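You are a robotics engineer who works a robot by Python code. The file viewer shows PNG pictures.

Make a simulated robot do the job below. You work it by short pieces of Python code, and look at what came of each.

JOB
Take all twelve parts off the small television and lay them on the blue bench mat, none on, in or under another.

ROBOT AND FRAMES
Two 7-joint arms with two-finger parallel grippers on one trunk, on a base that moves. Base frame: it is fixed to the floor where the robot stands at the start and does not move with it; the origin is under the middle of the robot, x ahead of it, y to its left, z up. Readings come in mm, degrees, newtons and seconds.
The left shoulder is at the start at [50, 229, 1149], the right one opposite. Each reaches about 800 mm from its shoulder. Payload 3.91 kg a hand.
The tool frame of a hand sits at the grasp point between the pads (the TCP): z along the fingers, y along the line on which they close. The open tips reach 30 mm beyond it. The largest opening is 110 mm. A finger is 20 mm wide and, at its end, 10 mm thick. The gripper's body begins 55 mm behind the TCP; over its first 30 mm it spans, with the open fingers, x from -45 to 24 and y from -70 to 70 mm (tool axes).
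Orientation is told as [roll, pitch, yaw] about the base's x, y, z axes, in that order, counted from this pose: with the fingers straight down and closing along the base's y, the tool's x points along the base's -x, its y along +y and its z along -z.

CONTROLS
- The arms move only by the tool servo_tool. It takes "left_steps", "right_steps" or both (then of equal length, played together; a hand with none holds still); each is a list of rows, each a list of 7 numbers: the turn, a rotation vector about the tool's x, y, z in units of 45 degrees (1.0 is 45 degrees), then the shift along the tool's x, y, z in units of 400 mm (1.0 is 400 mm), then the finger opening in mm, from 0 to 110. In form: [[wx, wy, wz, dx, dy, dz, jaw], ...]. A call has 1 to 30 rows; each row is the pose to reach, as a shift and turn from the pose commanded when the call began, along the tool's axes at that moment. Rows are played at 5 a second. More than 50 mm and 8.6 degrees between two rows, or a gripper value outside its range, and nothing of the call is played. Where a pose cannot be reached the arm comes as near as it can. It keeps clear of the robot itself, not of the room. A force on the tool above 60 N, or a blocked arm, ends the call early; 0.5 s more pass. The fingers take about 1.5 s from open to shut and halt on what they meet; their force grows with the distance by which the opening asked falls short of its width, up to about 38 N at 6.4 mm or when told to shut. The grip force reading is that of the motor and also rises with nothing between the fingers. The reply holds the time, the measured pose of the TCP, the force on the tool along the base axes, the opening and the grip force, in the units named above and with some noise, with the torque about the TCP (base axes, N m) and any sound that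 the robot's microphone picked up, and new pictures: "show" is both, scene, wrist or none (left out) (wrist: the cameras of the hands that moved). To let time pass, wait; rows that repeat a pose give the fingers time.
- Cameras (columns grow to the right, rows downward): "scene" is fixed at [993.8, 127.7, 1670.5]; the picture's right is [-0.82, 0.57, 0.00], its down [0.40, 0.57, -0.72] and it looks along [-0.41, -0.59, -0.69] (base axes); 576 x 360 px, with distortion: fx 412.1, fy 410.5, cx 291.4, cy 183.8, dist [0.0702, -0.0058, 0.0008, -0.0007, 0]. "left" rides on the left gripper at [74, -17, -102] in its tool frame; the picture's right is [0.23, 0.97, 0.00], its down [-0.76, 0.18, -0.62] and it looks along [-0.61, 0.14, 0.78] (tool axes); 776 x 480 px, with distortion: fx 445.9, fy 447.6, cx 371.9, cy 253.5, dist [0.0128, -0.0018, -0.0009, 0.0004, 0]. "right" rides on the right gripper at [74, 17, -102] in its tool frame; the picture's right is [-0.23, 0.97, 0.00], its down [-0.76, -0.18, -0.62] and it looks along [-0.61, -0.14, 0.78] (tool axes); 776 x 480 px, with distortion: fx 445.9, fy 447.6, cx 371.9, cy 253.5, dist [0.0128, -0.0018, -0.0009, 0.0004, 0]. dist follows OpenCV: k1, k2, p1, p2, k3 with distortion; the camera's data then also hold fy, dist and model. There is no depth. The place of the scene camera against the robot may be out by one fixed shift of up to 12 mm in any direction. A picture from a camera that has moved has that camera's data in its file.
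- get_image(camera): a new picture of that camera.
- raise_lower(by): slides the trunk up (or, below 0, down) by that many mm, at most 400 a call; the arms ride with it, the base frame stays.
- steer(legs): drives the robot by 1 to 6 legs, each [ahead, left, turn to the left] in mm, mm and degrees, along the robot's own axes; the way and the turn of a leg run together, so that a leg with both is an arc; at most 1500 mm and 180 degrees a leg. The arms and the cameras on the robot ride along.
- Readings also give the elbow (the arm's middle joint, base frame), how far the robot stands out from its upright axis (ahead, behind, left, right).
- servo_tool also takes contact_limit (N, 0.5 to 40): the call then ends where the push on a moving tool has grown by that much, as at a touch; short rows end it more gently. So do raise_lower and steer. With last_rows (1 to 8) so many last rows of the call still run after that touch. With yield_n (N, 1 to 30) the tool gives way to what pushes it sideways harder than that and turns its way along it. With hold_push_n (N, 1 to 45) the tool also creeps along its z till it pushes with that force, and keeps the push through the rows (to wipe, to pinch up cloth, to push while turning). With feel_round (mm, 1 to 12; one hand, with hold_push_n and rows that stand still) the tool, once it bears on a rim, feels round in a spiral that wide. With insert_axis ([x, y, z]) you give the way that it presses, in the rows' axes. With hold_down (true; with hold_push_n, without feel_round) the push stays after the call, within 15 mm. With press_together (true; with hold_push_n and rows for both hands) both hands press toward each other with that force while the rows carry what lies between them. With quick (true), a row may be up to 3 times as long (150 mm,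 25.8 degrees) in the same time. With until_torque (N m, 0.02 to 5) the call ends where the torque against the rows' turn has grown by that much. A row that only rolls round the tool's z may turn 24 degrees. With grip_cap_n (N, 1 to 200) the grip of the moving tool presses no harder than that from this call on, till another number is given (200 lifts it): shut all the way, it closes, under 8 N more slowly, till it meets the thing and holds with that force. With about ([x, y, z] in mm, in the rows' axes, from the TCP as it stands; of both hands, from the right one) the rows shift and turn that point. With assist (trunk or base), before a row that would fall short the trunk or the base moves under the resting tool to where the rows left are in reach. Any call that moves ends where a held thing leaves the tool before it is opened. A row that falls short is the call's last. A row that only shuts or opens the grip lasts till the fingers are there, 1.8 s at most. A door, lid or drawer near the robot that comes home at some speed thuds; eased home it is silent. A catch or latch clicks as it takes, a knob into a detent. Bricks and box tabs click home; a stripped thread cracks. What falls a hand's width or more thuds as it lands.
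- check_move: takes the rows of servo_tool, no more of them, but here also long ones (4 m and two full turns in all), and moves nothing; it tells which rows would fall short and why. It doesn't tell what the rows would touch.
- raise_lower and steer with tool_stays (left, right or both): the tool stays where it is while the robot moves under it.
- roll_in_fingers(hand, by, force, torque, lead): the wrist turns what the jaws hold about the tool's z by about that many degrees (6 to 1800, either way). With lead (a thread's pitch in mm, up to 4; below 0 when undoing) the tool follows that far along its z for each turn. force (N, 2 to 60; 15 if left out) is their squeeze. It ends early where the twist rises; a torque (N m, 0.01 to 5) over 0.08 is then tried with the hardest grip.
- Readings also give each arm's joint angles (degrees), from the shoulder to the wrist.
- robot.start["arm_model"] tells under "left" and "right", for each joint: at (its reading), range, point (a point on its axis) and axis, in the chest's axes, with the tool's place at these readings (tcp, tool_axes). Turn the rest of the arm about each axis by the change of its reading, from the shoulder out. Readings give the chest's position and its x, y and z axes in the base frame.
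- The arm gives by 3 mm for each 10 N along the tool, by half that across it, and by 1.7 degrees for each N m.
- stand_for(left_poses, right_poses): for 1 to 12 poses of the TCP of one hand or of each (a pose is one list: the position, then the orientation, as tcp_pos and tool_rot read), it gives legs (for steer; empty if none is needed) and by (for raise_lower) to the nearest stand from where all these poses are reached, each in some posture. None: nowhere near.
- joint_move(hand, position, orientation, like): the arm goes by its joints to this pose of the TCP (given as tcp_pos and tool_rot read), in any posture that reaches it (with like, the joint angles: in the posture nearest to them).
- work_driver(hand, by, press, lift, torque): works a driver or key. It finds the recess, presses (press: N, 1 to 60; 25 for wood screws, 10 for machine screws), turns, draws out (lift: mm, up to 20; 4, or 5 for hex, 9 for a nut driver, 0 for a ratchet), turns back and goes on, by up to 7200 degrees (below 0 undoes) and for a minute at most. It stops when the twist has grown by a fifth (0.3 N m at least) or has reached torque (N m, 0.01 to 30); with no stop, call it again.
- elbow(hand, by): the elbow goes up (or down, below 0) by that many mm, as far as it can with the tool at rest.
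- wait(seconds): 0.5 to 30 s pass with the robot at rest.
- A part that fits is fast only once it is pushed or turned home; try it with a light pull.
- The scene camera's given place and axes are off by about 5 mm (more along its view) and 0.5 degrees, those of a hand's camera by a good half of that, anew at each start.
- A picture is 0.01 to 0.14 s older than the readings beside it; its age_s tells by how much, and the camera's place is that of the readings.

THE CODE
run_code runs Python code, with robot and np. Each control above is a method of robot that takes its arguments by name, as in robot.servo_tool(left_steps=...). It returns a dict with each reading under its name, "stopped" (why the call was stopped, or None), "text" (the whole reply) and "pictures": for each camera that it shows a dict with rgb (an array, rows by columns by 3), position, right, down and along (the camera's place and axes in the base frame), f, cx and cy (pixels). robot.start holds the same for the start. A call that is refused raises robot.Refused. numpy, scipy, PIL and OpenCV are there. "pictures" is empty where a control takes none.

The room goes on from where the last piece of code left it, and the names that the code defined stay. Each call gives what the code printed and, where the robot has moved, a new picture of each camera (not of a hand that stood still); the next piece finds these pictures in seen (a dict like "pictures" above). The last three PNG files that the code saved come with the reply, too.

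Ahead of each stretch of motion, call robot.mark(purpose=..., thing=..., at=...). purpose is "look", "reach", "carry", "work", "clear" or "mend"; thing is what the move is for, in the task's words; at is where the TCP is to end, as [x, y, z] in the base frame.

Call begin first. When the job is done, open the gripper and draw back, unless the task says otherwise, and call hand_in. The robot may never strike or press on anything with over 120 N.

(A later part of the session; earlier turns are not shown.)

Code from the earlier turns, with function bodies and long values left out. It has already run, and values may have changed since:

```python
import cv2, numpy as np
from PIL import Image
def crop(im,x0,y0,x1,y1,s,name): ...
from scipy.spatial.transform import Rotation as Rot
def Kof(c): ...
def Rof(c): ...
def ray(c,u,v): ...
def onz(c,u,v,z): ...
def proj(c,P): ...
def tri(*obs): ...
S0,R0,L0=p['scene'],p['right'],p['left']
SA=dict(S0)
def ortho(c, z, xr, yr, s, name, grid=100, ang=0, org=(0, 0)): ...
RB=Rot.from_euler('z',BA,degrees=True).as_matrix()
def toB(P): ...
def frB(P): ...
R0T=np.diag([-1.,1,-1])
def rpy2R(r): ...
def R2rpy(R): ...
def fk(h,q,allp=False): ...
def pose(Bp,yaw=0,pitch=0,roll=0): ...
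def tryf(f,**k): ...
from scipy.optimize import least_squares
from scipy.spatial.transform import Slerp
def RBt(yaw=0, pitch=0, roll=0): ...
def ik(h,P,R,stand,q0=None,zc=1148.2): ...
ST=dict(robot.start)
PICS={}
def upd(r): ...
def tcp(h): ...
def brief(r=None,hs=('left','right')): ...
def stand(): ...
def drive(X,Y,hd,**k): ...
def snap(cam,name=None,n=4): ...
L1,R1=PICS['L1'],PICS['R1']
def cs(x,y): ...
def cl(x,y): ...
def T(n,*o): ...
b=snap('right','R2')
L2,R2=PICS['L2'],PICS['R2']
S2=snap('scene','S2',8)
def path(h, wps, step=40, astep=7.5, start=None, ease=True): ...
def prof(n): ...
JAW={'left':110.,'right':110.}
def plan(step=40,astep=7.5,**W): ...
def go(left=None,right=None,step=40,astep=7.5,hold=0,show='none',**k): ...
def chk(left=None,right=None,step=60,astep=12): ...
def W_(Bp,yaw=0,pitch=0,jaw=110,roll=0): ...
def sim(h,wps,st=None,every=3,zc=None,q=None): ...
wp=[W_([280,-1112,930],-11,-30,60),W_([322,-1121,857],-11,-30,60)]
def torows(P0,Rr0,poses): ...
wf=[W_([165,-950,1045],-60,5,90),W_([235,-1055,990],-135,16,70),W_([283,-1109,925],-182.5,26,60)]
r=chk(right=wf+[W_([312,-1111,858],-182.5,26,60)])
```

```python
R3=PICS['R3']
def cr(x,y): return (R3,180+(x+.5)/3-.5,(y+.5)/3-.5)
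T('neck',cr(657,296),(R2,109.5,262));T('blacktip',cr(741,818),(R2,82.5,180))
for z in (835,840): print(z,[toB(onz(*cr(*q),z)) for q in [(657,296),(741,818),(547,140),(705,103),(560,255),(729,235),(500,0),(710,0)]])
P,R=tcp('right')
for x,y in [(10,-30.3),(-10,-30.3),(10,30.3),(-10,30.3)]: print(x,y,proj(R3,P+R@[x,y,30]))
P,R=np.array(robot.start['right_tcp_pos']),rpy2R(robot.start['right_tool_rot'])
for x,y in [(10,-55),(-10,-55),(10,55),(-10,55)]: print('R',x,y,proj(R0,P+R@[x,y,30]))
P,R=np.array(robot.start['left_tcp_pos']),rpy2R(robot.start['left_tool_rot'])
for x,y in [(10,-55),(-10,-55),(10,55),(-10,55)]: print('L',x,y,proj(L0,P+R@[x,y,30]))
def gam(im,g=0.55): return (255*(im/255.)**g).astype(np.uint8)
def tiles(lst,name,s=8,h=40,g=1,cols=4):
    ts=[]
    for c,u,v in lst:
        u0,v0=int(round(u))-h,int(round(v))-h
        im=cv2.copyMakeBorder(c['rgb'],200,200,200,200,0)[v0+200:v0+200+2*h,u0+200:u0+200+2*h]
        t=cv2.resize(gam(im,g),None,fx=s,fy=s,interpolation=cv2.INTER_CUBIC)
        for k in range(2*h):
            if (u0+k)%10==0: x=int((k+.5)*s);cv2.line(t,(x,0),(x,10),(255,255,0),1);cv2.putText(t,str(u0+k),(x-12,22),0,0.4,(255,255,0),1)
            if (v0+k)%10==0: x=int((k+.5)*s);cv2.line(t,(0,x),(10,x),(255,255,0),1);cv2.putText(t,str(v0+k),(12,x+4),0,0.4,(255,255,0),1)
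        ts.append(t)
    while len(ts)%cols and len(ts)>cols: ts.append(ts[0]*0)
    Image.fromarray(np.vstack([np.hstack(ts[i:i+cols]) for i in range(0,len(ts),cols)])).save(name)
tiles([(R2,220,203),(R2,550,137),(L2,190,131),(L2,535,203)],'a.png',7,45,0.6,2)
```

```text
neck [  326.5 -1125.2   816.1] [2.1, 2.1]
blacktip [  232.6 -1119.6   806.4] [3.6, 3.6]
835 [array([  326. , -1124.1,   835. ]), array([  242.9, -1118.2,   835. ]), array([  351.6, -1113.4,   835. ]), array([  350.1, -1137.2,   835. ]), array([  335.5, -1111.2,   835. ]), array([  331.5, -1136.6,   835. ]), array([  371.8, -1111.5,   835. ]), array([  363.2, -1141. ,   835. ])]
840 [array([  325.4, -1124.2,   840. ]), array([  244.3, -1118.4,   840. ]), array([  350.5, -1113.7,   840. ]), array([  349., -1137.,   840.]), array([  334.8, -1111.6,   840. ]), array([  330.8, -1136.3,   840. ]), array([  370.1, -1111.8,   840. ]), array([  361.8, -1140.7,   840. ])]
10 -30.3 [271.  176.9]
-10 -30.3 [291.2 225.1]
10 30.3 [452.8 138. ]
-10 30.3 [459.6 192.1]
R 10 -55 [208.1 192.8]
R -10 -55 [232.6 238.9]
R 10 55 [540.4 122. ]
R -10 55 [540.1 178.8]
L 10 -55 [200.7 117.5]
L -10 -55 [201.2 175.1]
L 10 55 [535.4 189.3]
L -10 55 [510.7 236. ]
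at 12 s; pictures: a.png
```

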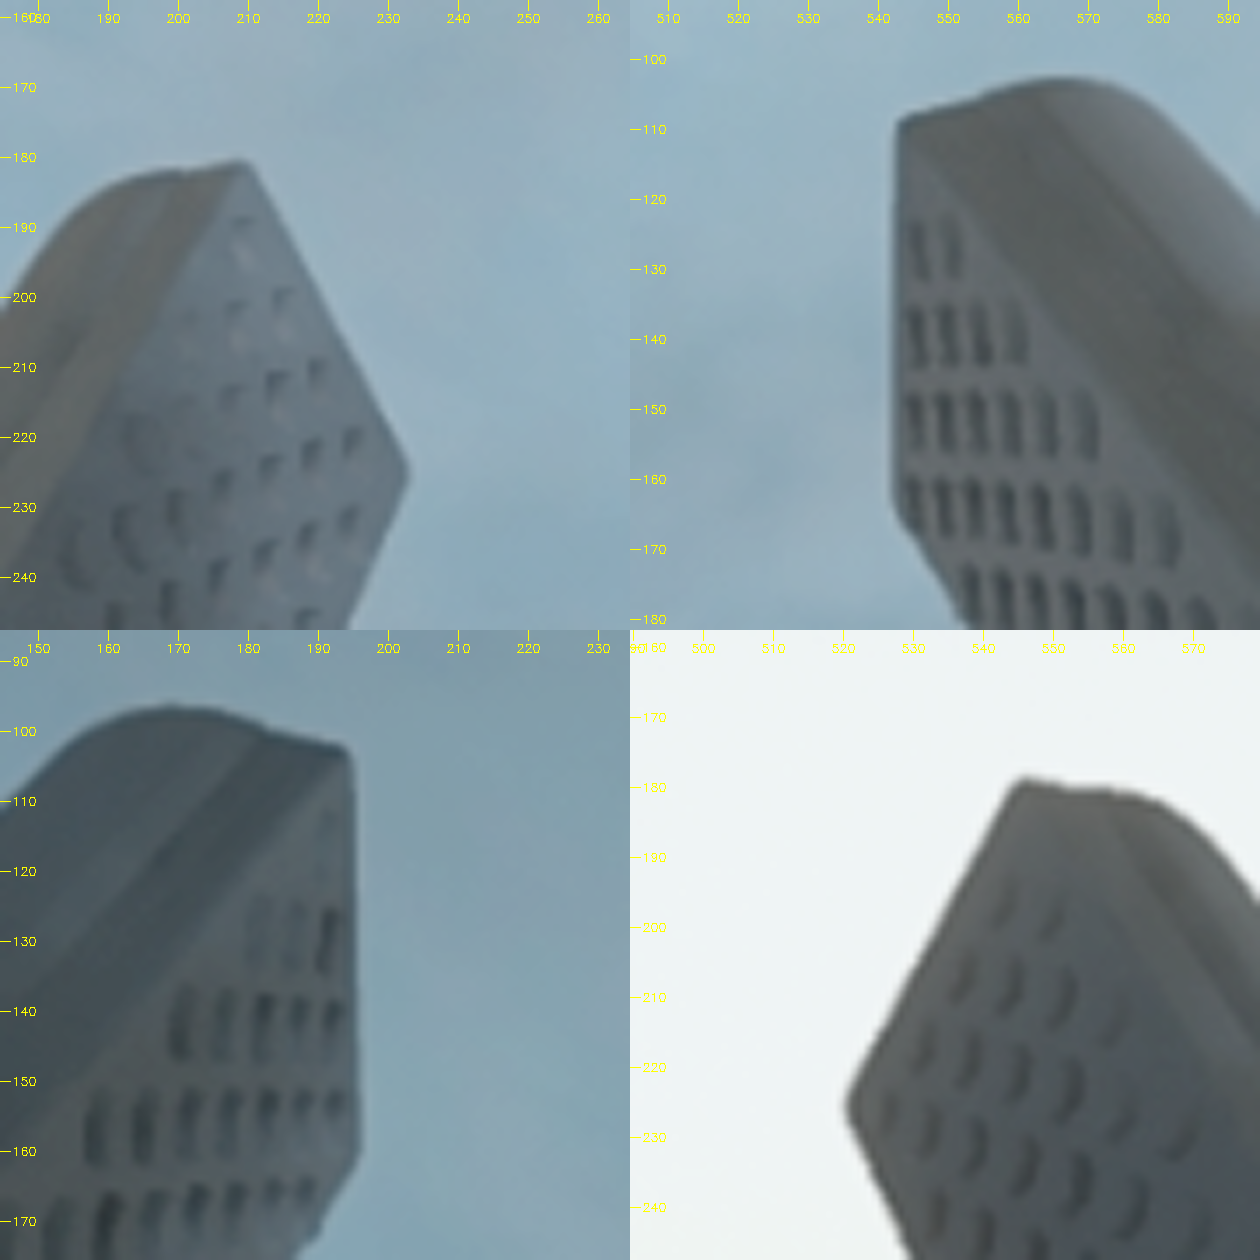

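```python
r=robot.get_image(camera='left');print(r['text'])
MOUNT={}
for h in('left','right'):
    ts=[];Rs=[]
    for i in range(12):
        r=robot.get_image(camera=h);c=r['pictures'][h]
        rr=r if h+'_tcp_pos' in r else ST
        P,R=np.array(rr[h+'_tcp_pos']),rpy2R(rr[h+'_tool_rot'])
        ts.append(R.T@(c['position']-P));Rs.append(Rof(c)@R)
    MOUNT[h]=(np.mean(ts,0),Rot.from_matrix(Rs).mean().as_matrix());print(h,np.round(MOUNT[h][0],2).tolist(),np.std(ts,0),np.round(MOUNT[h][1],4).tolist())
tiles([(R2,59,390),(R2,178,372),(R2,513,322),(R2,677,298),(L2,29,308),(L2,217,334),(L2,595,388),(L2,728,409)],'a.png',6,30,0.5,4)
tiles([(R3,283,190),(R3,470,150)],'b.png',7,45,0.6,2)
tiles([(L1,352,200),(L1,439,236),(L1,214,112),(L1,317,156),(L2,697,178),(L2,596,83),(L2,678,131),(L2,647,197)],'c.png',9,20,0.8,4)
```

```text
taken
left [74.96, -17.24, -100.9] [0. 0. 0.] [[0.2249, 0.9744, -0.0006], [-0.7617, 0.1754, -0.6238], [-0.6077, 0.1408, 0.7816]]
right [73.29, 19.03, -102.22] [0. 0. 0.] [[-0.2261, 0.9741, 0.0008], [-0.7621, -0.1764, -0.6229], [-0.6067, -0.1415, 0.7823]]
at 12 s; pictures: a.png, b.png, c.png
```

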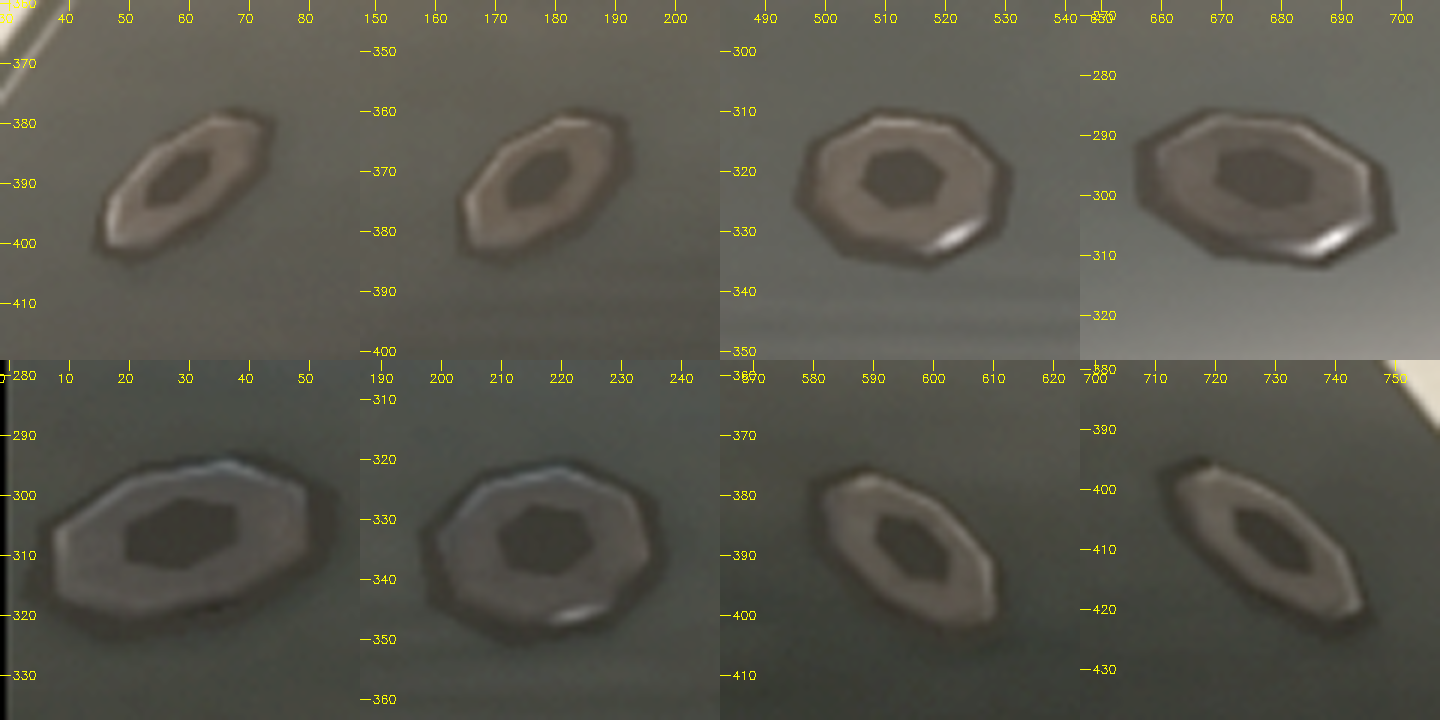

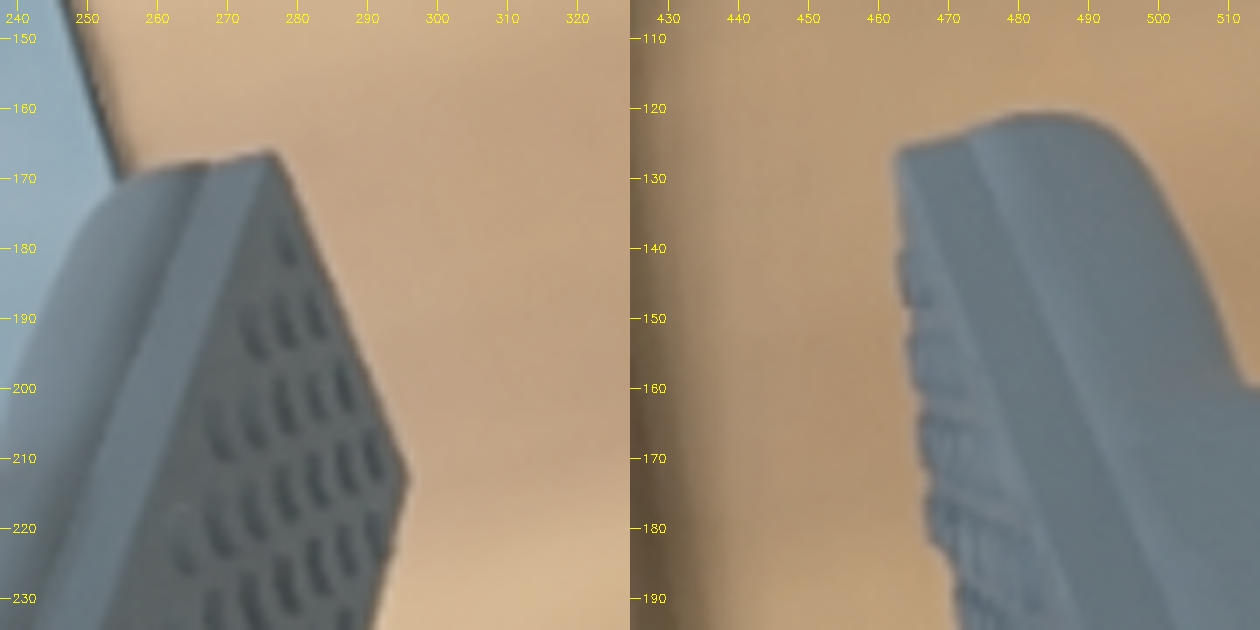

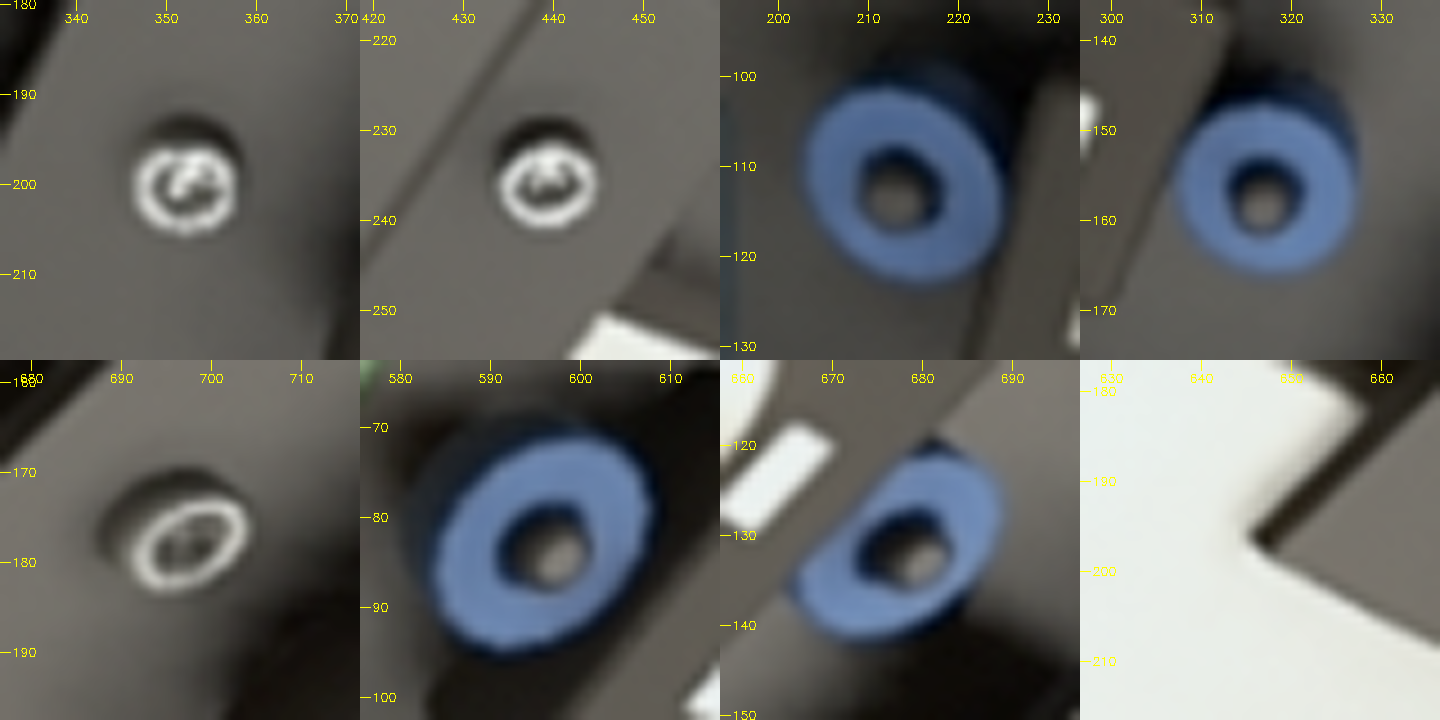

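```python
a_,b_=np.radians(13.03),np.radians(38.56)
def nominal(sg):
    al=np.array([-np.sin(b_)*np.cos(a_),-sg*np.sin(b_)*np.sin(a_),np.cos(b_)]);ri=np.array([-sg*np.sin(a_),np.cos(a_),0])
    return np.array([74,sg*17.13,-101.7]),np.array([ri,np.cross(al,ri),al])
MOUNT={'left':nominal(-1),'right':nominal(1)}
def toolof(c,h):
    t,M=MOUNT[h];R=Rof(c).T@M;return np.array(c['position'])-R@t,R
PICS.update(S=SA,L0=L0,R0=R0)
def camof(n): return {'S':'scene','L':'left','R':'right'}[n[0]]
def fproj(c,Q):
    x=Q[...,0]/Q[...,2];y=Q[...,1]/Q[...,2];k1,k2,p1,p2,k3=c['dist'];r2=x*x+y*y;f=1+k1*r2+k2*r2*r2
    return np.stack([c['f']*(x*f+2*p1*x*y+p2*(r2+2*x*x))+c['cx'],c['fy']*(y*f+p1*(r2+2*y*y)+2*p2*x*y)+c['cy']],-1)
CAL={k:np.zeros(6) for k in('scene','left','right')}
def fix(c,cam,cal=None):
    d=(CAL if cal is None else cal)[cam];R=Rof(c);R2_=Rot.from_rotvec(np.radians(d[3:])).as_matrix()@R
    o=dict(c);o['position']=np.array(c['position'])+R.T@d[:3];o['right'],o['down'],o['along']=R2_;return o
def C(n): return fix(PICS[n],camof(n))
def edgepts(n,p0,p1,N=12,w=7):
    im=PICS[n]['rgb'].astype(np.float32);g=(im[...,2]-im[...,0]);p0,p1=np.array(p0,float),np.array(p1,float)
    d=(p1-p0)/np.linalg.norm(p1-p0);nn=np.array([-d[1],d[0]]);out=[]
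    for t in np.linspace(0,1,N):
        s=np.arange(-w,w+.01,.25);q=p0+(p1-p0)*t+s[:,None]*nn
        v=cv2.remap(g,q[:,0:1].astype(np.float32),q[:,1:2].astype(np.float32),cv2.INTER_LINEAR)[:,0]
        if v[0]<v[-1]: v=v[::-1];q=q[::-1]
        if not(v[0]>15 and v[-1]<-15): continue
        th=v[:8].mean()*0.45;i=np.argmax(v<th);out.append(q[i-1]+(q[i]-q[i-1])*(v[i-1]-th)/(v[i-1]-v[i]))
    return np.array(out)
EDG=[('S','N',(286,171),(241,93)),('S','R',(232,89.5),(125,110.5)),('S','F',(120,117),(137.5,213)),('S','L',(145,217),(283,180)),
 ('R0','N',(5,254),(120,254)),('R1','N',(20,92),(540,92)),('R1','L',(535,168),(510,272)),('R1','R',(5,268),(55,338)),
 ('R2','R',(109,5),(171,195)),('R2','L',(772,148),(730,212)),('R3','R',(205,5),(253,165)),('L1','L',(22,5),(22,190)),('L2','L',(376,5),(255,280))]
EDG=[(n,e,edgepts(n,a,b,w=4 if n=='S' else 9)) for n,e,a,b in EDG];print([(n,e,len(q)) for n,e,q in EDG])
def s6(x,y): return ('S',)+cs(x,y)[1:]
def l3(x,y): return ('L1',)+cl(x,y)[1:]
OBS={'screwR':[s6(775,341),('L1',352.1,200.5),('L2',697.7,178)],'screwL':[s6(842,478),('L1',439.4,236)],
'grom1':[s6(729,161),('L1',213.9,112),('L2',595.6,83.1)],'grom2':[s6(786,278),('L1',317.3,156.2),('L2',677.5,131.3)],'grom3':[s6(916,544),l3(1016,690)],
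'magnetR':[s6(757,203),l3(344,425),('L2',646.2,114.2)],'plateFR':[s6(703,344),l3(514,657),('L2',647.5,197.3)],'plateFL':[s6(790,538),l3(858,791)],'plateNL':[s6(900,496),l3(954,655)],
'plateNR':[l3(590,501),('L2',705.3,142.5)],'dark':[s6(735,637),l3(889,899),('L2',728,284)],'barRhole':[l3(393,827),('L2',525,319.5)],
'IRc':[s6(753,128),l3(122,218),('L2',594.2,40)],'panelNR':[s6(634,124),('L2',509.7,102.2)],'tabR1':[l3(263,379),('L2',619,97.4)],'tabR2':[l3(433,452),('L2',663.7,123.8)],
'benchc':[('S',376.5,321),('L1',710.5,148)],'dneck':[('S',156.3,89.1),('R2',109.5,262),('R3',)+cr(657,296)[1:]],'dblack':[('S',179.3,86.9),('R2',82.5,180),('R3',)+cr(741,818)[1:]]}
FING=[('right',110,1,-1,209.7,180.2),('right',110,-1,-1,233.2,224.5),('right',110,1,1,542.6,108.8),('right',110,-1,1,542.2,164),
('right',60.3,1,-1,276.7,165.9),('right',60.3,-1,-1,296.2,212.8),('right',60.3,1,1,462.3,125.8),
('left',110,1,-1,194.8,102.3),('left',110,-1,-1,196.2,160.5),('left',110,1,1,545.3,178.3),('left',110,-1,1,520.3,225.5)]
BODY={'right':[(58.8,389.3),(177.3,371.4),(513,321.2),(677.2,297.2)],'left':[(28.5,306.5),(217.3,333.5),(596.6,389),(729.4,408.4)]}
PT={};EXTRA=[]
def BA_run(verbose=True,sig_tip=1.5):
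    global CAL,MAT,GEO
    names=[k for k in OBS];pics=sorted({o[0] for v in OBS.values() for o in v if o[0][0]!='S'}|{e[0] for e in EDG if e[0]!='S'})
    RR={n:Rof(PICS[n]) for n in pics+['S']}
    x0=np.r_[CAL['scene'],CAL['left'],CAL['right'],[825,9,447,-494,-1044,0],[30,10,0,0,24,-55,25,50],np.concatenate([PT[k] if k in PT else toB(tri(*[(C(n),u,v) for n,u,v in OBS[k]])[0]) for k in names])]
    def res(x,lab=False):
        cal=dict(scene=x[:6],left=x[6:12],right=x[12:18]);dR={k:Rot.from_rotvec(np.radians(v[3:])).as_matrix() for k,v in cal.items()};out=[];L=[]
        def pj(n,P):
            cam=camof(n);c=PICS[n];return fproj(c,((frB(P)-c['position'])@RR[n].T-cal[cam][:3])@dR[cam].T)
        def pt(h,P):
            t,M=MOUNT[h];return fproj(L0,((np.array(P)-t)@M.T-cal[h][:3])@dR[h].T)
        out+=[x[:3]/9,x[3:6]/.5,x[6:9]/3.5,x[9:12]/.3,x[12:15]/3.5,x[15:18]/.3];L+=['prior']*6
        z,xn,xf,yl,yr,an=x[18:24];Rm=Rot.from_euler('z',an,degrees=True).as_matrix();cm=np.array([228,-770,0])
        cor={k:(np.array(v)-cm)@Rm.T+cm for k,v in dict(NL=[xn,yl,z],NR=[xn,yr,z],FL=[xf,yl,z],FR=[xf,yr,z]).items()}
        for n,e,q in EDG:
            if len(q)==0: continue
            A,B=[cor[k] for k in cor if e in k];cam=camof(n);c=PICS[n]
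            Q=((frB([A,B])-c['position'])@RR[n].T-cal[cam][:3])@dR[cam].T;nl=np.cross(Q[0],Q[1]);nl/=np.linalg.norm(nl[:2])
            un=cv2.undistortPoints(q[:,None,:].astype(float),Kof(c),np.array(c['dist']))[:,0]
            out.append((un@nl[:2]+nl[2])*c['f']/(0.4 if n=='S' else 0.9)/np.sqrt(len(q)/2.5));L.append(n+e)
        tz,hw,dw,dx,xs,zs,y1,y2=x[24:32]
        out.append(np.array([(tz-30)/sig_tip,(hw-10)/1,dw/1,dx/0.7,(xs-24)/6,(zs+55)/10]));L.append('geo')
        for h,w,sx,sy,u,v in FING: out.append((pt(h,[dx+sx*hw,sy*(w/2+dw),tz])-[u,v])/1.0);L.append('fing'+h)
        for h in BODY:
            out.append((pt(h,[[xs,y,zs] for y in(-y2,-y1,y1,y2)])-BODY[h]).ravel()/0.8);L.append('body'+h)
        Pn={k:x[32+3*i:35+3*i] for i,k in enumerate(names)}
        for k in names:
            for n,u,v in OBS[k]: out.append((pj(n,Pn[k])-[u,v])/(0.5 if n=='S' else 0.9));L.append(k+n)
        for f in EXTRA: out.append(np.atleast_1d(f(Pn,x)));L.append('extra')
        return (out,L) if lab else np.concatenate(out)
    s=least_squares(res,x0,loss='soft_l1',f_scale=1.5);x=s.x
    CAL=dict(scene=x[:6],left=x[6:12],right=x[12:18]);MAT=x[18:24];GEO=x[24:32]
    sd=np.sqrt(np.diag(np.linalg.pinv(s.jac.T@s.jac)))
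    for i,k in enumerate(names): PT[k]=x[32+3*i:35+3*i]
    for i,k in enumerate(CAL): print(k,np.round(CAL[k],2).tolist(),np.round(sd[6*i:6*i+6],2).tolist())
    print('mat',MAT,sd[18:24],'geo',GEO,sd[24:32],'cost',round(s.cost,1))
    if verbose:
        for i,k in enumerate(names): print(k,PT[k],sd[32+3*i:35+3*i])
    print('big:',[(l,np.round(o[np.argmax(abs(o))],1)) for o,l in zip(*res(x,True)) if abs(o).max()>1.6])
BA_run()
```

```text
[('S', 'N', 12), ('S', 'R', 12), ('S', 'F', 12), ('S', 'L', 12), ('R0', 'N', 12), ('R1', 'N', 12), ('R1', 'L', 12), ('R1', 'R', 11), ('R2', 'R', 12), ('R2', 'L', 11), ('R3', 'R', 12), ('L1', 'L', 11), ('L2', 'L', 12)]
scene [-12.55, 6.74, -2.96, 0.19, 0.01, -0.17] [3.5, 3.94, 4.39, 0.19, 0.17, 0.18]
left [-0.48, 4.96, 6.04, 0.06, 0.09, -0.24] [0.3, 1.1, 1.53, 0.18, 0.09, 0.05]
right [0.1, 5.08, -1.3, 0.25, 0.16, 0.19] [0.28, 1.11, 1.57, 0.16, 0.05, 0.07]
mat [  820.6    25.7   462.8  -490.8 -1039.4     0. ] [1.8 0.8 1.6 0.5 0.3 0.1] geo [ 29.5   9.6   0.7  -0.8  22.9 -64.5  24.8  45.3] [1.4 0.1 0.4 0.7 0.9 1.5 0.3 0.6] cost 122.2
screwR [ 147.8 -250.6  877.4] [1.  0.7 1.9]
screwL [ 147.9 -178.2  877. ] [1.2 0.9 2.1]
grom1 [ 130.4 -355.1  871.3] [0.9 0.6 1.9]
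grom2 [ 130.4 -284.8  870.6] [0.9 0.6 1.9]
grom3 [ 130.7 -144.1  869.8] [1.2 0.9 2.1]
magnetR [ 130.2 -320.   881.3] [0.9 0.6 1.8]
plateFR [ 175.  -263.9  872.1] [1.  0.7 1.9]
plateFL [ 175.4 -163.9  871.7] [1.3 0.9 2.2]
plateNL [ 128.  -165.2  871.3] [1.2 0.9 2.1]
plateNR [ 127.7 -264.4  873.2] [0.9 0.8 2. ]
dark [ 208.1 -133.1  868.6] [1.1 1.  2. ]
barRhole [ 324.  -248.4  851.3] [5.9 3.  5.7]
IRc [ 112.7 -373.2  870.7] [0.9 0.5 1.9]
panelNR [ 162.6 -394.3  869.9] [0.9 0.8 2.2]
tabR1 [ 130.4 -338.8  875.9] [0.9 0.6 1.9]
tabR2 [ 130.5 -300.8  875.7] [0.9 0.7 1.9]
benchc [ 14.6   2.3 814.9] [1.1 1.4 2.4]
dneck [  321.4 -1121.9   831.5] [0.8 0.5 2.4]
dblack [  233.1 -1116.4   822.9] [1.  0.7 2.9]
big: [('prior', np.float64(1.7)), ('barRholeL1', np.float64(56.3)), ('barRholeL2', np.float64(-6.6)), ('dneckS', np.float64(-1.8)), ('dblackR2', np.float64(3.6))]
at 12 s; pictures: none, as the robot has not moved
```

```python
del OBS['barRhole'];PT.pop('barRhole');BA_run(False)
def tcp(h):
    return toolof(robot.get_image(camera=h)['pictures'][h],h)
def onB(n,u,v,z): return toB(onz(C(n),u,v,z))
q=[onB('R3',*cr(*x)[1:],833) for x in [(547,140),(705,103),(560,255),(729,235),(657,296)]];print(q,PT['dneck'],PT['dblack'])
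DY=-183.6;DP=28
zt=RB.T@RBt(DY,DP)[:,2]
tipc=np.array([338.5,(q[0][1]+q[1][1]+q[2][1]+q[3][1])/4,825.0]);DG=tipc-30*zt;print(DG,zt)
r=chk(right=[W_(DG+[-8,0,22],DY,DP,50),W_(DG,DY,DP,46)])
if 'short' not in r['text']:
    robot.mark(purpose='reach',thing='screwdriver',at=frB(DG).tolist())
    go(right=[W_(DG+[-8,0,28],DY,DP,50),W_(DG+[0,0,9],DY,DP,46)],step=25)
    r=go(right=[W_(DG,DY,DP,46)],step=4,contact_limit=4)
    c=snap('right','R4');crop(c['rgb'],180,0,600,330,3,'a.png')
```

```text
scene [-12.46, 6.73, -2.89, 0.19, 0.01, -0.16] [3.51, 3.94, 4.39, 0.19, 0.17, 0.18]
left [-0.53, 5.07, 6.06, 0.03, 0.07, -0.26] [0.3, 1.1, 1.54, 0.18, 0.09, 0.05]
right [0.13, 5.18, -1.29, 0.22, 0.16, 0.19] [0.28, 1.11, 1.58, 0.16, 0.05, 0.07]
mat [  820.5    25.7   462.7  -490.8 -1039.4     0. ] [1.8 0.8 1.6 0.5 0.3 0.1] geo [ 29.5   9.6   0.7  -0.8  22.8 -64.5  24.9  45.3] [1.4 0.1 0.4 0.7 0.9 1.5 0.3 0.6] cost 32.0
big: [('prior', np.float64(1.7)), ('dneckS', np.float64(-1.8)), ('dblackR2', np.float64(3.6))]
[array([  347.3, -1111.2,   833. ]), array([  345.9, -1135.5,   833. ]), array([  330.9, -1109. ,   833. ]), array([  326.9, -1134.9,   833. ]), array([  321.2, -1122.2,   833. ])] [  321.4 -1121.9   831.4] [  233.1 -1116.4   822.8]
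[  324.4 -1121.7   851.5] [ 0.5 -0.  -0.9]
2 every row is in reach
  > right joints allow a turn about the tool's z of: [190.0, -150.0]
right B [  324.2 -1121.7   857.6] rpyB [  0.1  28.1 176.7] F [-0.3 -0.4  0.2] M [0.01, 0.0, 0.02] w 46.4 g 0.1 q [47, 70, -48, 43, -92, 53, -17]
  > right joints allow a turn about the tool's z of: [190.0, -150.0]
right B [  325.  -1121.1   855.2] rpyB [ -0.   28.  176.2] F [-0.2 -0.1  0.1] M [0.0, -0.01, 0.01] w 46.4 g 0.0 q [47, 69, -48, 42, -92, 53, -17]
at 15 s; pictures: scene, right, a.png
```

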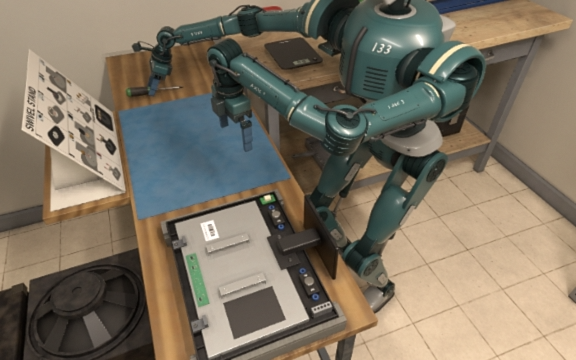

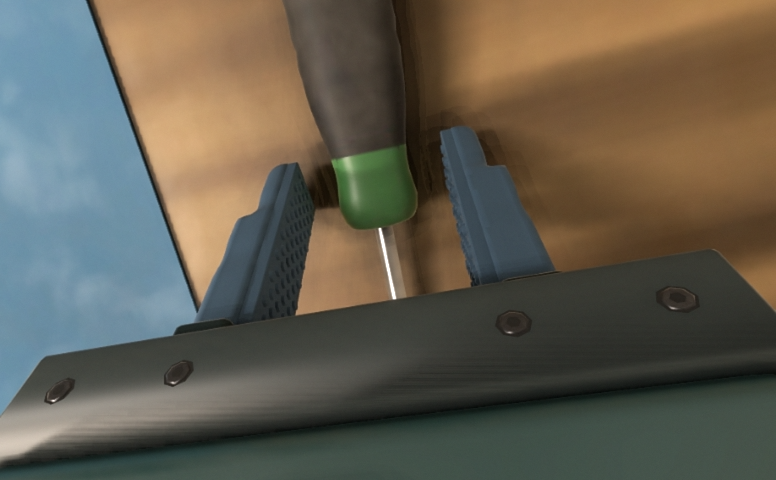

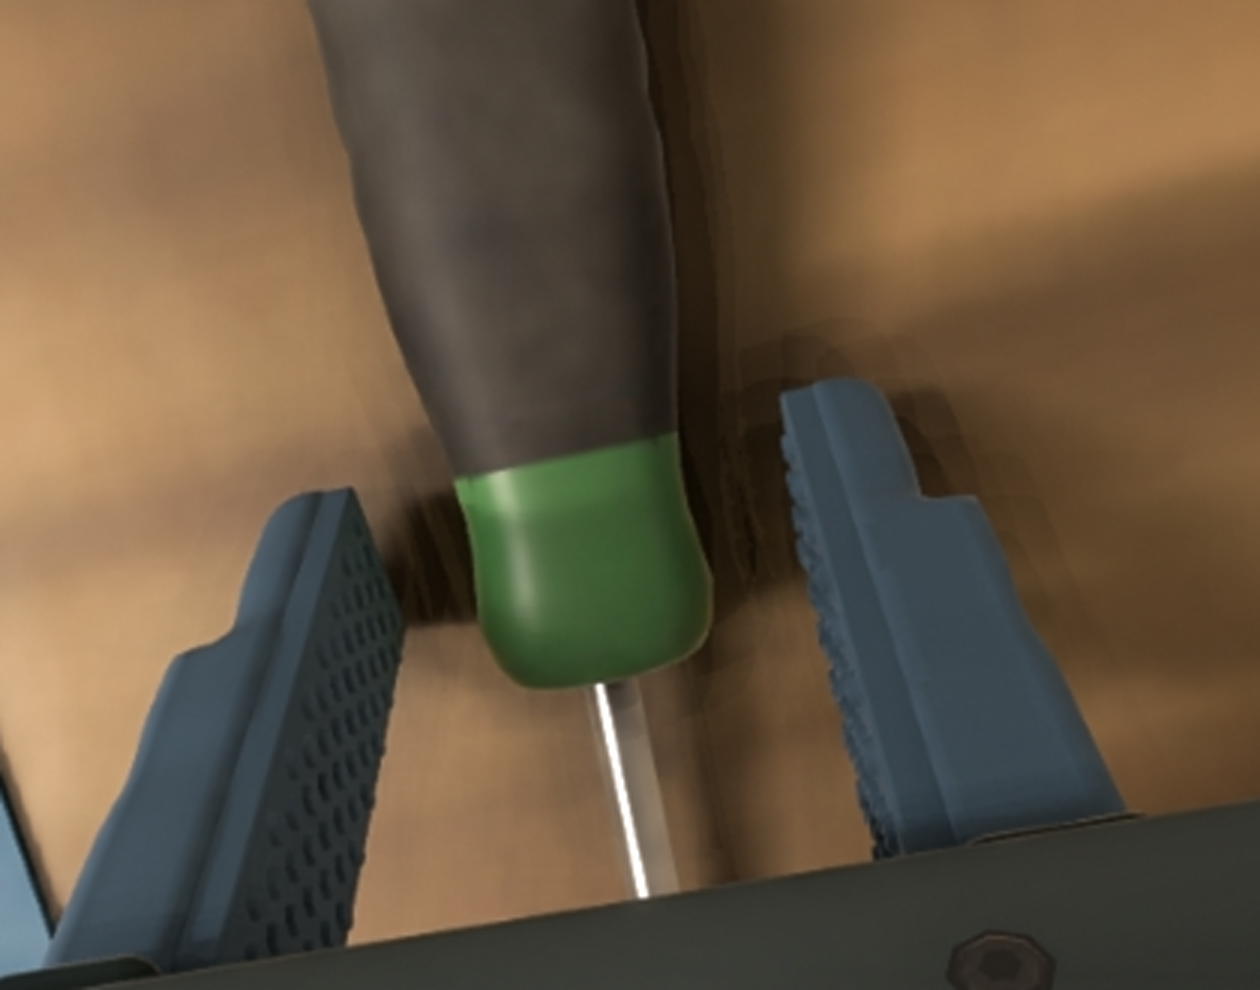

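```python
print(r['text'])
P,R=tcp('right');print(toB(P),toB(P+R@[0,0,30]),toB(toolof(PICS['R4'],'right')[0]),toB(toolof(PICS['R3'],'right')[0]))
def c4(x,y): return ('R4',180+(x+.5)/3-.5,(y+.5)/3-.5)
def c3(x,y): return ('R3',180+(x+.5)/3-.5,(y+.5)/3-.5)
def TT(n,*o):
    P,e=tri(*[(C(a),u,v) for a,u,v in o]);print(n,toB(P),e);return toB(P)
TT('ringL',c3(547,140),c4(455,482));TT('ringR',c3(705,103),c4(679,433));TT('neck',c3(657,296),c4(616,683))
EDG.append(('R4','R',edgepts('R4',(90,5),(196,305),w=9)))
OBS['ringL']=[c3(547,140),c4(455,482)];OBS['ringR']=[c3(705,103),c4(679,433)];OBS['dneck'].append(c4(616,683))
OBS['dblack']=[o for o in OBS['dblack'] if o[0]!='R2']
BA_run(False);print(PT['dneck'],PT['ringL'],PT['ringR'])
```

```text
t: 14.8
left_tcp_pos: [642.6, -644.7, 1048.7]
left_tool_rot: [0.0, 0.0, 0.2]
left_contact_force: [-0.2, -0.1, -0.5]
left_moment: [-0.01, 0.0, 0.03]
left_grip_width: 109.7
left_grasp_force: 0.1
left_joint angles: [88.1, -0.5, -70.3, 70.9, 81.4, -107.9, 69.8]
left_elbow: [525.8, -384.2, 1152.2]
right_tcp_pos: [646.2, -1298.4, 853.8]
right_tool_rot: [0.1, 28.0, 162.9]
right_contact_force: [-0.2, -0.1, 0.1]
right_moment: [0.0, -0.01, 0.01]
right_grip_width: 46.4
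right_grasp_force: 0.0
right_joint angles: [47.2, 68.7, -48.4, 42.3, -92.3, 52.9, -17.1]
right_elbow: [318.2, -1105.1, 1077.1]
right joints allow a turn about the tool's z of: [190.0, -150.0]
trunk travel left (down, up): [-373.0, 130.0]
robot x, y, heading: [166.5, -589.3, 0.0]
stands out: [523.0, 295.0, 295.0, 760.0]
chest position: [165.7, -592.0, 1153.1]
chest axes: [[1.0, 0.0018, -0.0001], [-0.0018, 1.0, 0.0], [0.0001, 0.0, 1.0]]
[  325.  -1121.1   855.2] [  339.1 -1122.    828.7] [  325.  -1121.1   855.2] [  280.9 -1109.2   926.6]
ringL [  344.8 -1112.    844.1] [0.0, 0.0]
ringR [  343.4 -1135.1   843.8] [0.1, 0.1]
neck [  320.3 -1122.3   840.7] [0.0, 0.0]
scene [-11.76, 7.86, -3.64, 0.11, 0.05, -0.19] [3.45, 3.96, 4.41, 0.19, 0.17, 0.18]
left [-0.19, 4.05, 5.79, 0.16, 0.18, -0.24] [0.28, 1.02, 1.5, 0.18, 0.09, 0.05]
right [-0.03, 4.09, -1.52, 0.4, 0.17, 0.15] [0.26, 1.03, 1.55, 0.16, 0.05, 0.07]
mat [  821.4    25.4   463.1  -491.1 -1039.1     0. ] [1.7 0.8 1.6 0.5 0.3 0.1] geo [ 29.9   9.6   0.8  -0.3  23.7 -64.2  24.9  45.3] [1.3 0.1 0.4 0.6 0.8 1.5 0.3 0.6] cost 32.7
big: [('prior', np.float64(1.7)), ('dneckR2', np.float64(-2.0)), ('dneckR3', np.float64(2.7))]
[  320.6 -1121.6   833.9] [  345.6 -1111.8   843. ] [  344.2 -1135.2   842.4]
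at 15 s; pictures: none, as the robot has not moved
```

```python
print(toB(toolof(PICS['L2'],'left')[0]),toB(tcp('left')[0]))
CMD={'left':tcp('left'),'right':(frB([325,-1121.4,853.5]),RBt(DY,DP))}
meas=tcp
def tcp(h): return CMD[h]
def go(left=None,right=None,step=40,astep=7.5,hold=0,**k):
    W={h:w for h,w in(('left',left),('right',right)) if w is not None}
    ps,n=plan(step,astep,**W)
    for h in ps: ps[h]+= [ps[h][-1]]*hold
    return play(ps,**k)
def play(ps,**k):
    n=len(next(iter(ps.values())));nc=-(-n//30);m=-(-n//nc)
    for i in range(0,n,m):
        a={h+'_steps':[[float(x) for x in row] for row in torows(*CMD[h],ps[h][i:i+m])] for h in ps}
        r=upd(robot.servo_tool(**a,**k))
        for h in ps: CMD[h]=ps[h][i:i+m][-1][:2];JAW[h]=ps[h][i:i+m][-1][2]
        if r['stopped']:
            for h in ps: CMD[h]=meas(h)
            break
    brief(r,tuple(ps));return r
def brief(r=None,hs=('left','right')):
    if r is not None:
        if r.get('stopped'): print('STOPPED',r['stopped'])
        for l in r['text'].split('\n'):
            if not any(l.startswith(s) for s in('left_','right_','t:','trunk','robot x','stands','chest','at ','left joints allow','right joints allow')): print('  >',l)
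    for h in hs:
        P,R=meas(h);e=(np.array(ST[h+'_tcp_pos'])-CMD[h][0])@RB
        print(h,'B',toB(P),'rpyB',Rot.from_matrix(RB.T@R@R0T.T).as_euler('xyz',degrees=True),'err',(P-CMD[h][0])@RB,e,'F',np.array(ST[h+'_contact_force'])@RB,'M',np.round(np.array(ST[h+'_moment'])@RB,2).tolist(),'w',ST[h+'_grip_width'],'g',ST[h+'_grasp_force'],'q',np.round(ST[h+'_joint angles']).astype(int).tolist())
def jaw(h,w,n=1,**k): return play({h:[(*CMD[h],w)]*n},**k)
jaw('right',0)
DRV_GRASP=(CMD['right'],meas('right'))
c=snap('right','R5')
# hand-over: driver axis t (to the tip) points to the robot's right and down
Rg=CMD['right'][1];tw=RB@np.array([-np.cos(np.radians(6.3))*np.cos(np.radians(3.6)),np.cos(np.radians(6.3))*np.sin(np.radians(3.6)),-np.sin(np.radians(6.3))]);tR=Rg.T@tw;print('t in right tool',tR*100)
HD=13.3
RH=RBt(HD-90,52);tH=RH@tR;print('t',RB.T@tH*100)
wr=[W_([300,-1115,935],DY,DP+3,0),W_([200,-900,1010],-135,42,0),(frB([130,-600,1020]),RH,0)]
chk(right=wr);sim('right',wr,every=4)
gp=frB([130,-600,1020])+RH@[0,0,20]
ang=np.degrees(np.arccos(-tH[2]));print(ang)
wl=[(gp-tH*150,RBt(HD,0,-ang),60),(gp-tH*60,RBt(HD,0,-ang),60)];print(RB.T@wl[0][1][:,2]*100,toB(wl[0][0]))
sim('left',wl)
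```

```text
[ 171.1 -486.4 1048. ] [ 171.2 -486.5 1047.8]
right B [  326.1 -1120.6   853.7] rpyB [  0.1  28.  176.3] err [1.1 0.8 0.2] [ 1.7 -0.  -0.5] F [ 0.3 -0.3 -0.5] M [0.01, 0.02, -0.02] w 26.4 g 37.9 q [47, 69, -48, 42, -92, 53, -17]
t in right tool [-92.9  -0.  -37. ]
t [ 19.9 -84.  -50.5]
13 every row is in reach
4 [  273.2 -1057.3   955.1] [ 41  94 -52  79 -76  47 -14] 0.0 [ -126. -1054.  1165.]
8 [ 214.1 -930.4  999.4] [ 48 105 -59 103 -58  43 -37] 0.0 [ -172. -1058.  1204.]
12 [ 173.5 -786.5 1013.8] [ 52  97 -56 115 -55  50 -48] 0.0 [ -140. -1057.  1174.]
16 [ 138.7 -637.3 1018.8] [ 58  72 -55 115 -60  61 -50] 0.0 [  -38. -1011.  1102.]
17 [ 130. -600. 1020.] [ 60  64 -56 114 -61  64 -51] 0.0 [  -9. -986. 1087.]
59.70000000000002
[ 19.9 -84.  -50.5] [  96.6 -458.6 1083.4]
3 [ 145.1 -476.7 1060.3] [ 79  12 -60  91  84 -97  75] 0.0 [ -25. -190. 1105.]
6 [ 119.  -467.  1072.7] [ 67  22 -50 105  88 -84  74] 0.0 [ -64. -143. 1052.]
9 [ 101.  -474.5 1073.6] [ 54  26 -43 113  89 -70  69] 0.0 [-103. -132.  999.]
11 [ 114.5 -534.2 1038. ] [ 53  18 -50 108  80 -66  70] 0.0 [ -86. -172.  983.]
at 16 s; pictures: scene, right
```

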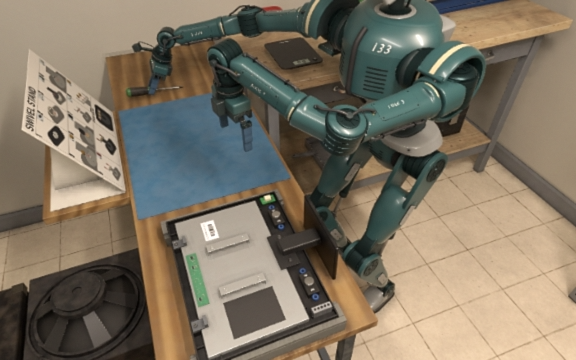

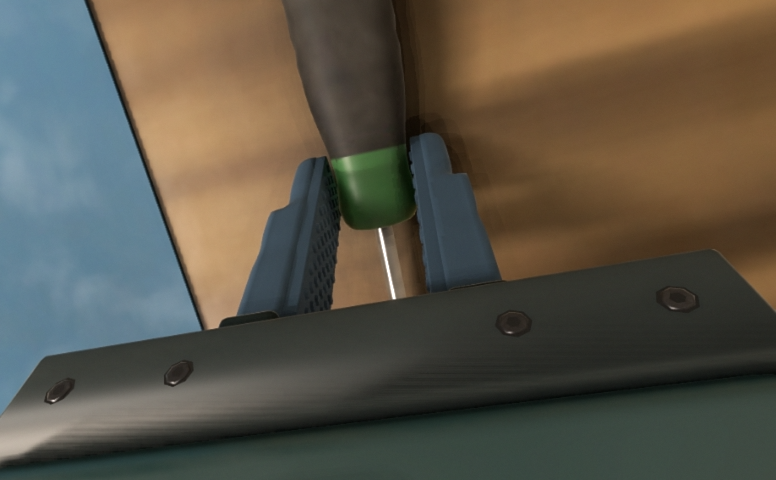

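```python
HP=frB([180,-620,1000])
wr=[W_([312,-1119,905],DY,DP,0),W_([285,-1070,965],-170,DP+5,0),W_([225,-880,1000],-130,42,0),(HP,RH,0)]
gp=HP+RH@[0,0,20];RLH=RBt(HD,0,-ang)
wl=[(gp-tH*165,RLH,62)]
r=chk(right=wr,left=wl)
if 'short' not in r['text']:
    robot.mark(purpose='carry',thing='screwdriver',at=HP.tolist())
    go(right=wr,left=wl)
    a=snap('left','L6');b=snap('right','R6');s=snap('scene','S6')
    crop(s['rgb'],140,40,340,200,6,'a.png')
```

```text
12 every row is in reach
left B [ 145.6 -465.  1071. ] rpyB [-59.7   0.1  13.2] err [2. 1. 0.] [ 1.8 -0.5  0.2] F [-0.5  0.3 -0.7] M [-0.03, 0.01, -0.03] w 62.2 g 0.0 q [60, 26, -48, 102, 95, -68, 61]
right B [ 180.3 -620.4 1000.3] rpyB [ -0.5  51.9 -77.2] err [ 0.3 -0.4  0.3] [ 2.1 -0.3  0.7] F [-0.2 -0.1 -1.1] M [-0.04, 0.0, -0.02] w 26.4 g 37.7 q [55, 58, -50, 101, -63, 72, -58]
at 20 s; pictures: scene, right, left, a.png
```

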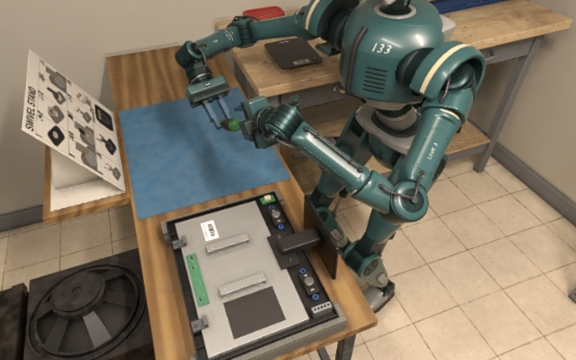

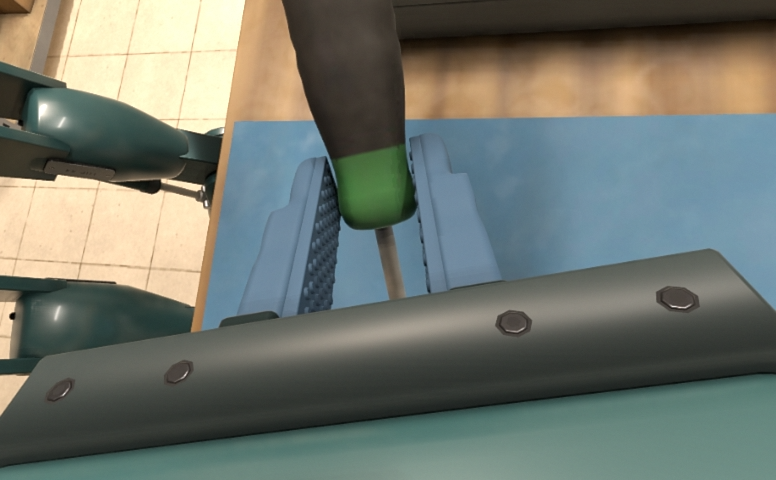

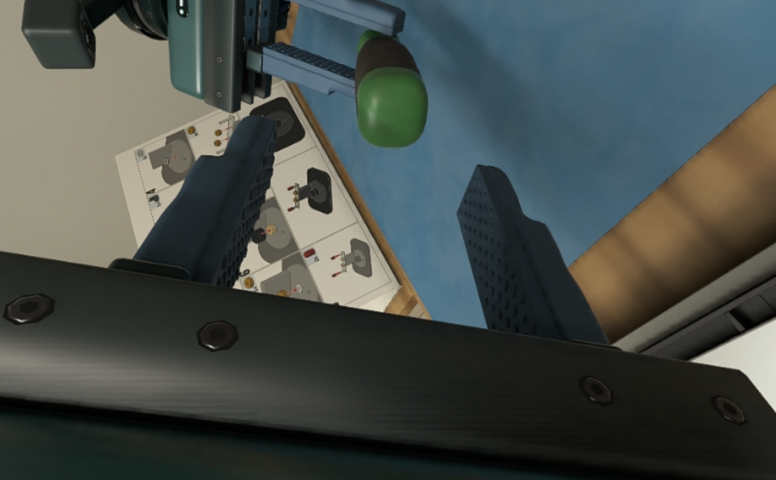

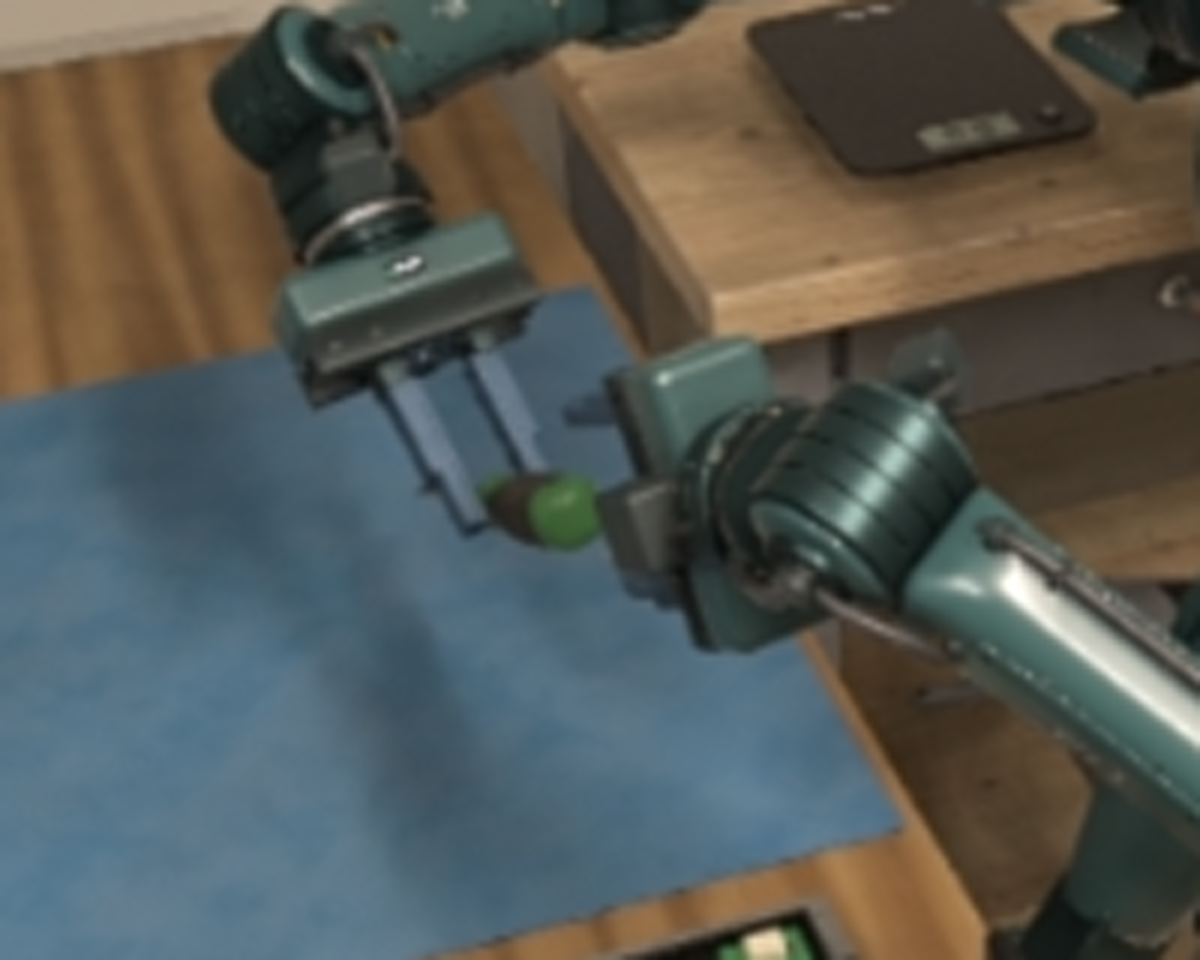

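```python
def over(c,pts,box,s,name,g=0.7,lines=()):
    x0,y0,x1,y1=box;t=cv2.resize(gam(c['rgb'][y0:y1,x0:x1],g),None,fx=s,fy=s,interpolation=cv2.INTER_CUBIC)
    f=lambda P:tuple(np.round((proj(c,P)-[x0,y0]+.5)*s-.5).astype(int).tolist())
    for P in pts: cv2.drawMarker(t,f(P),(255,0,0),cv2.MARKER_CROSS,10,1)
    for ln in lines:
        for A,B in zip(ln[:-1],ln[1:]): cv2.line(t,f(A),f(B),(255,255,0),1)
    st=10 if s>=4 else 20
    for k in range(x0,x1):
        if k%st==0: x=int((k-x0+.5)*s);cv2.line(t,(x,0),(x,8),(255,255,0),1);cv2.putText(t,str(k),(x-12,20),0,0.4,(255,255,0),1)
    for k in range(y0,y1):
        if k%st==0: x=int((k-y0+.5)*s);cv2.line(t,(0,x),(8,x),(255,255,0),1);cv2.putText(t,str(k),(10,x+4),0,0.4,(255,255,0),1)
    if name: Image.fromarray(t).save(name)
    return t
Pr,Rr=toolof(PICS['R6'],'right');Pl,Rl=toolof(PICS['L6'],'left')
Pg,Rg_=DRV_GRASP[1]
nk=Rg_.T@(frB([320.6,-1121.6,835])-Pg);print('neck in right tool',nk);nk[1]=0
axis=[Pr+Rr@(nk-tR*s) for s in(-100,0,25,50,75,90,105)]
print([Rl.T@(a-Pl) for a in axis])
fing=[Pr+Rr@[x,y,30] for x in(-10,10) for y in(-14,14)]
over(C('L6'),axis+fing,(300,0,480,170),6,'a.png')
over(C('S6'),axis+fing,(190,95,260,150),14,'b.png')
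```

```text
neck in right tool [-13.6   1.3  14. ]
[array([  1.7,  -1.4, 280.5]), array([  1.6,  -1.3, 180.5]), array([  1.5,  -1.3, 155.5]), array([  1.5,  -1.3, 130.5]), array([  1.5,  -1.3, 105.5]), array([ 1.4, -1.2, 90.5]), array([ 1.4, -1.2, 75.5])]
at 20 s; pictures: a.png, b.png
```

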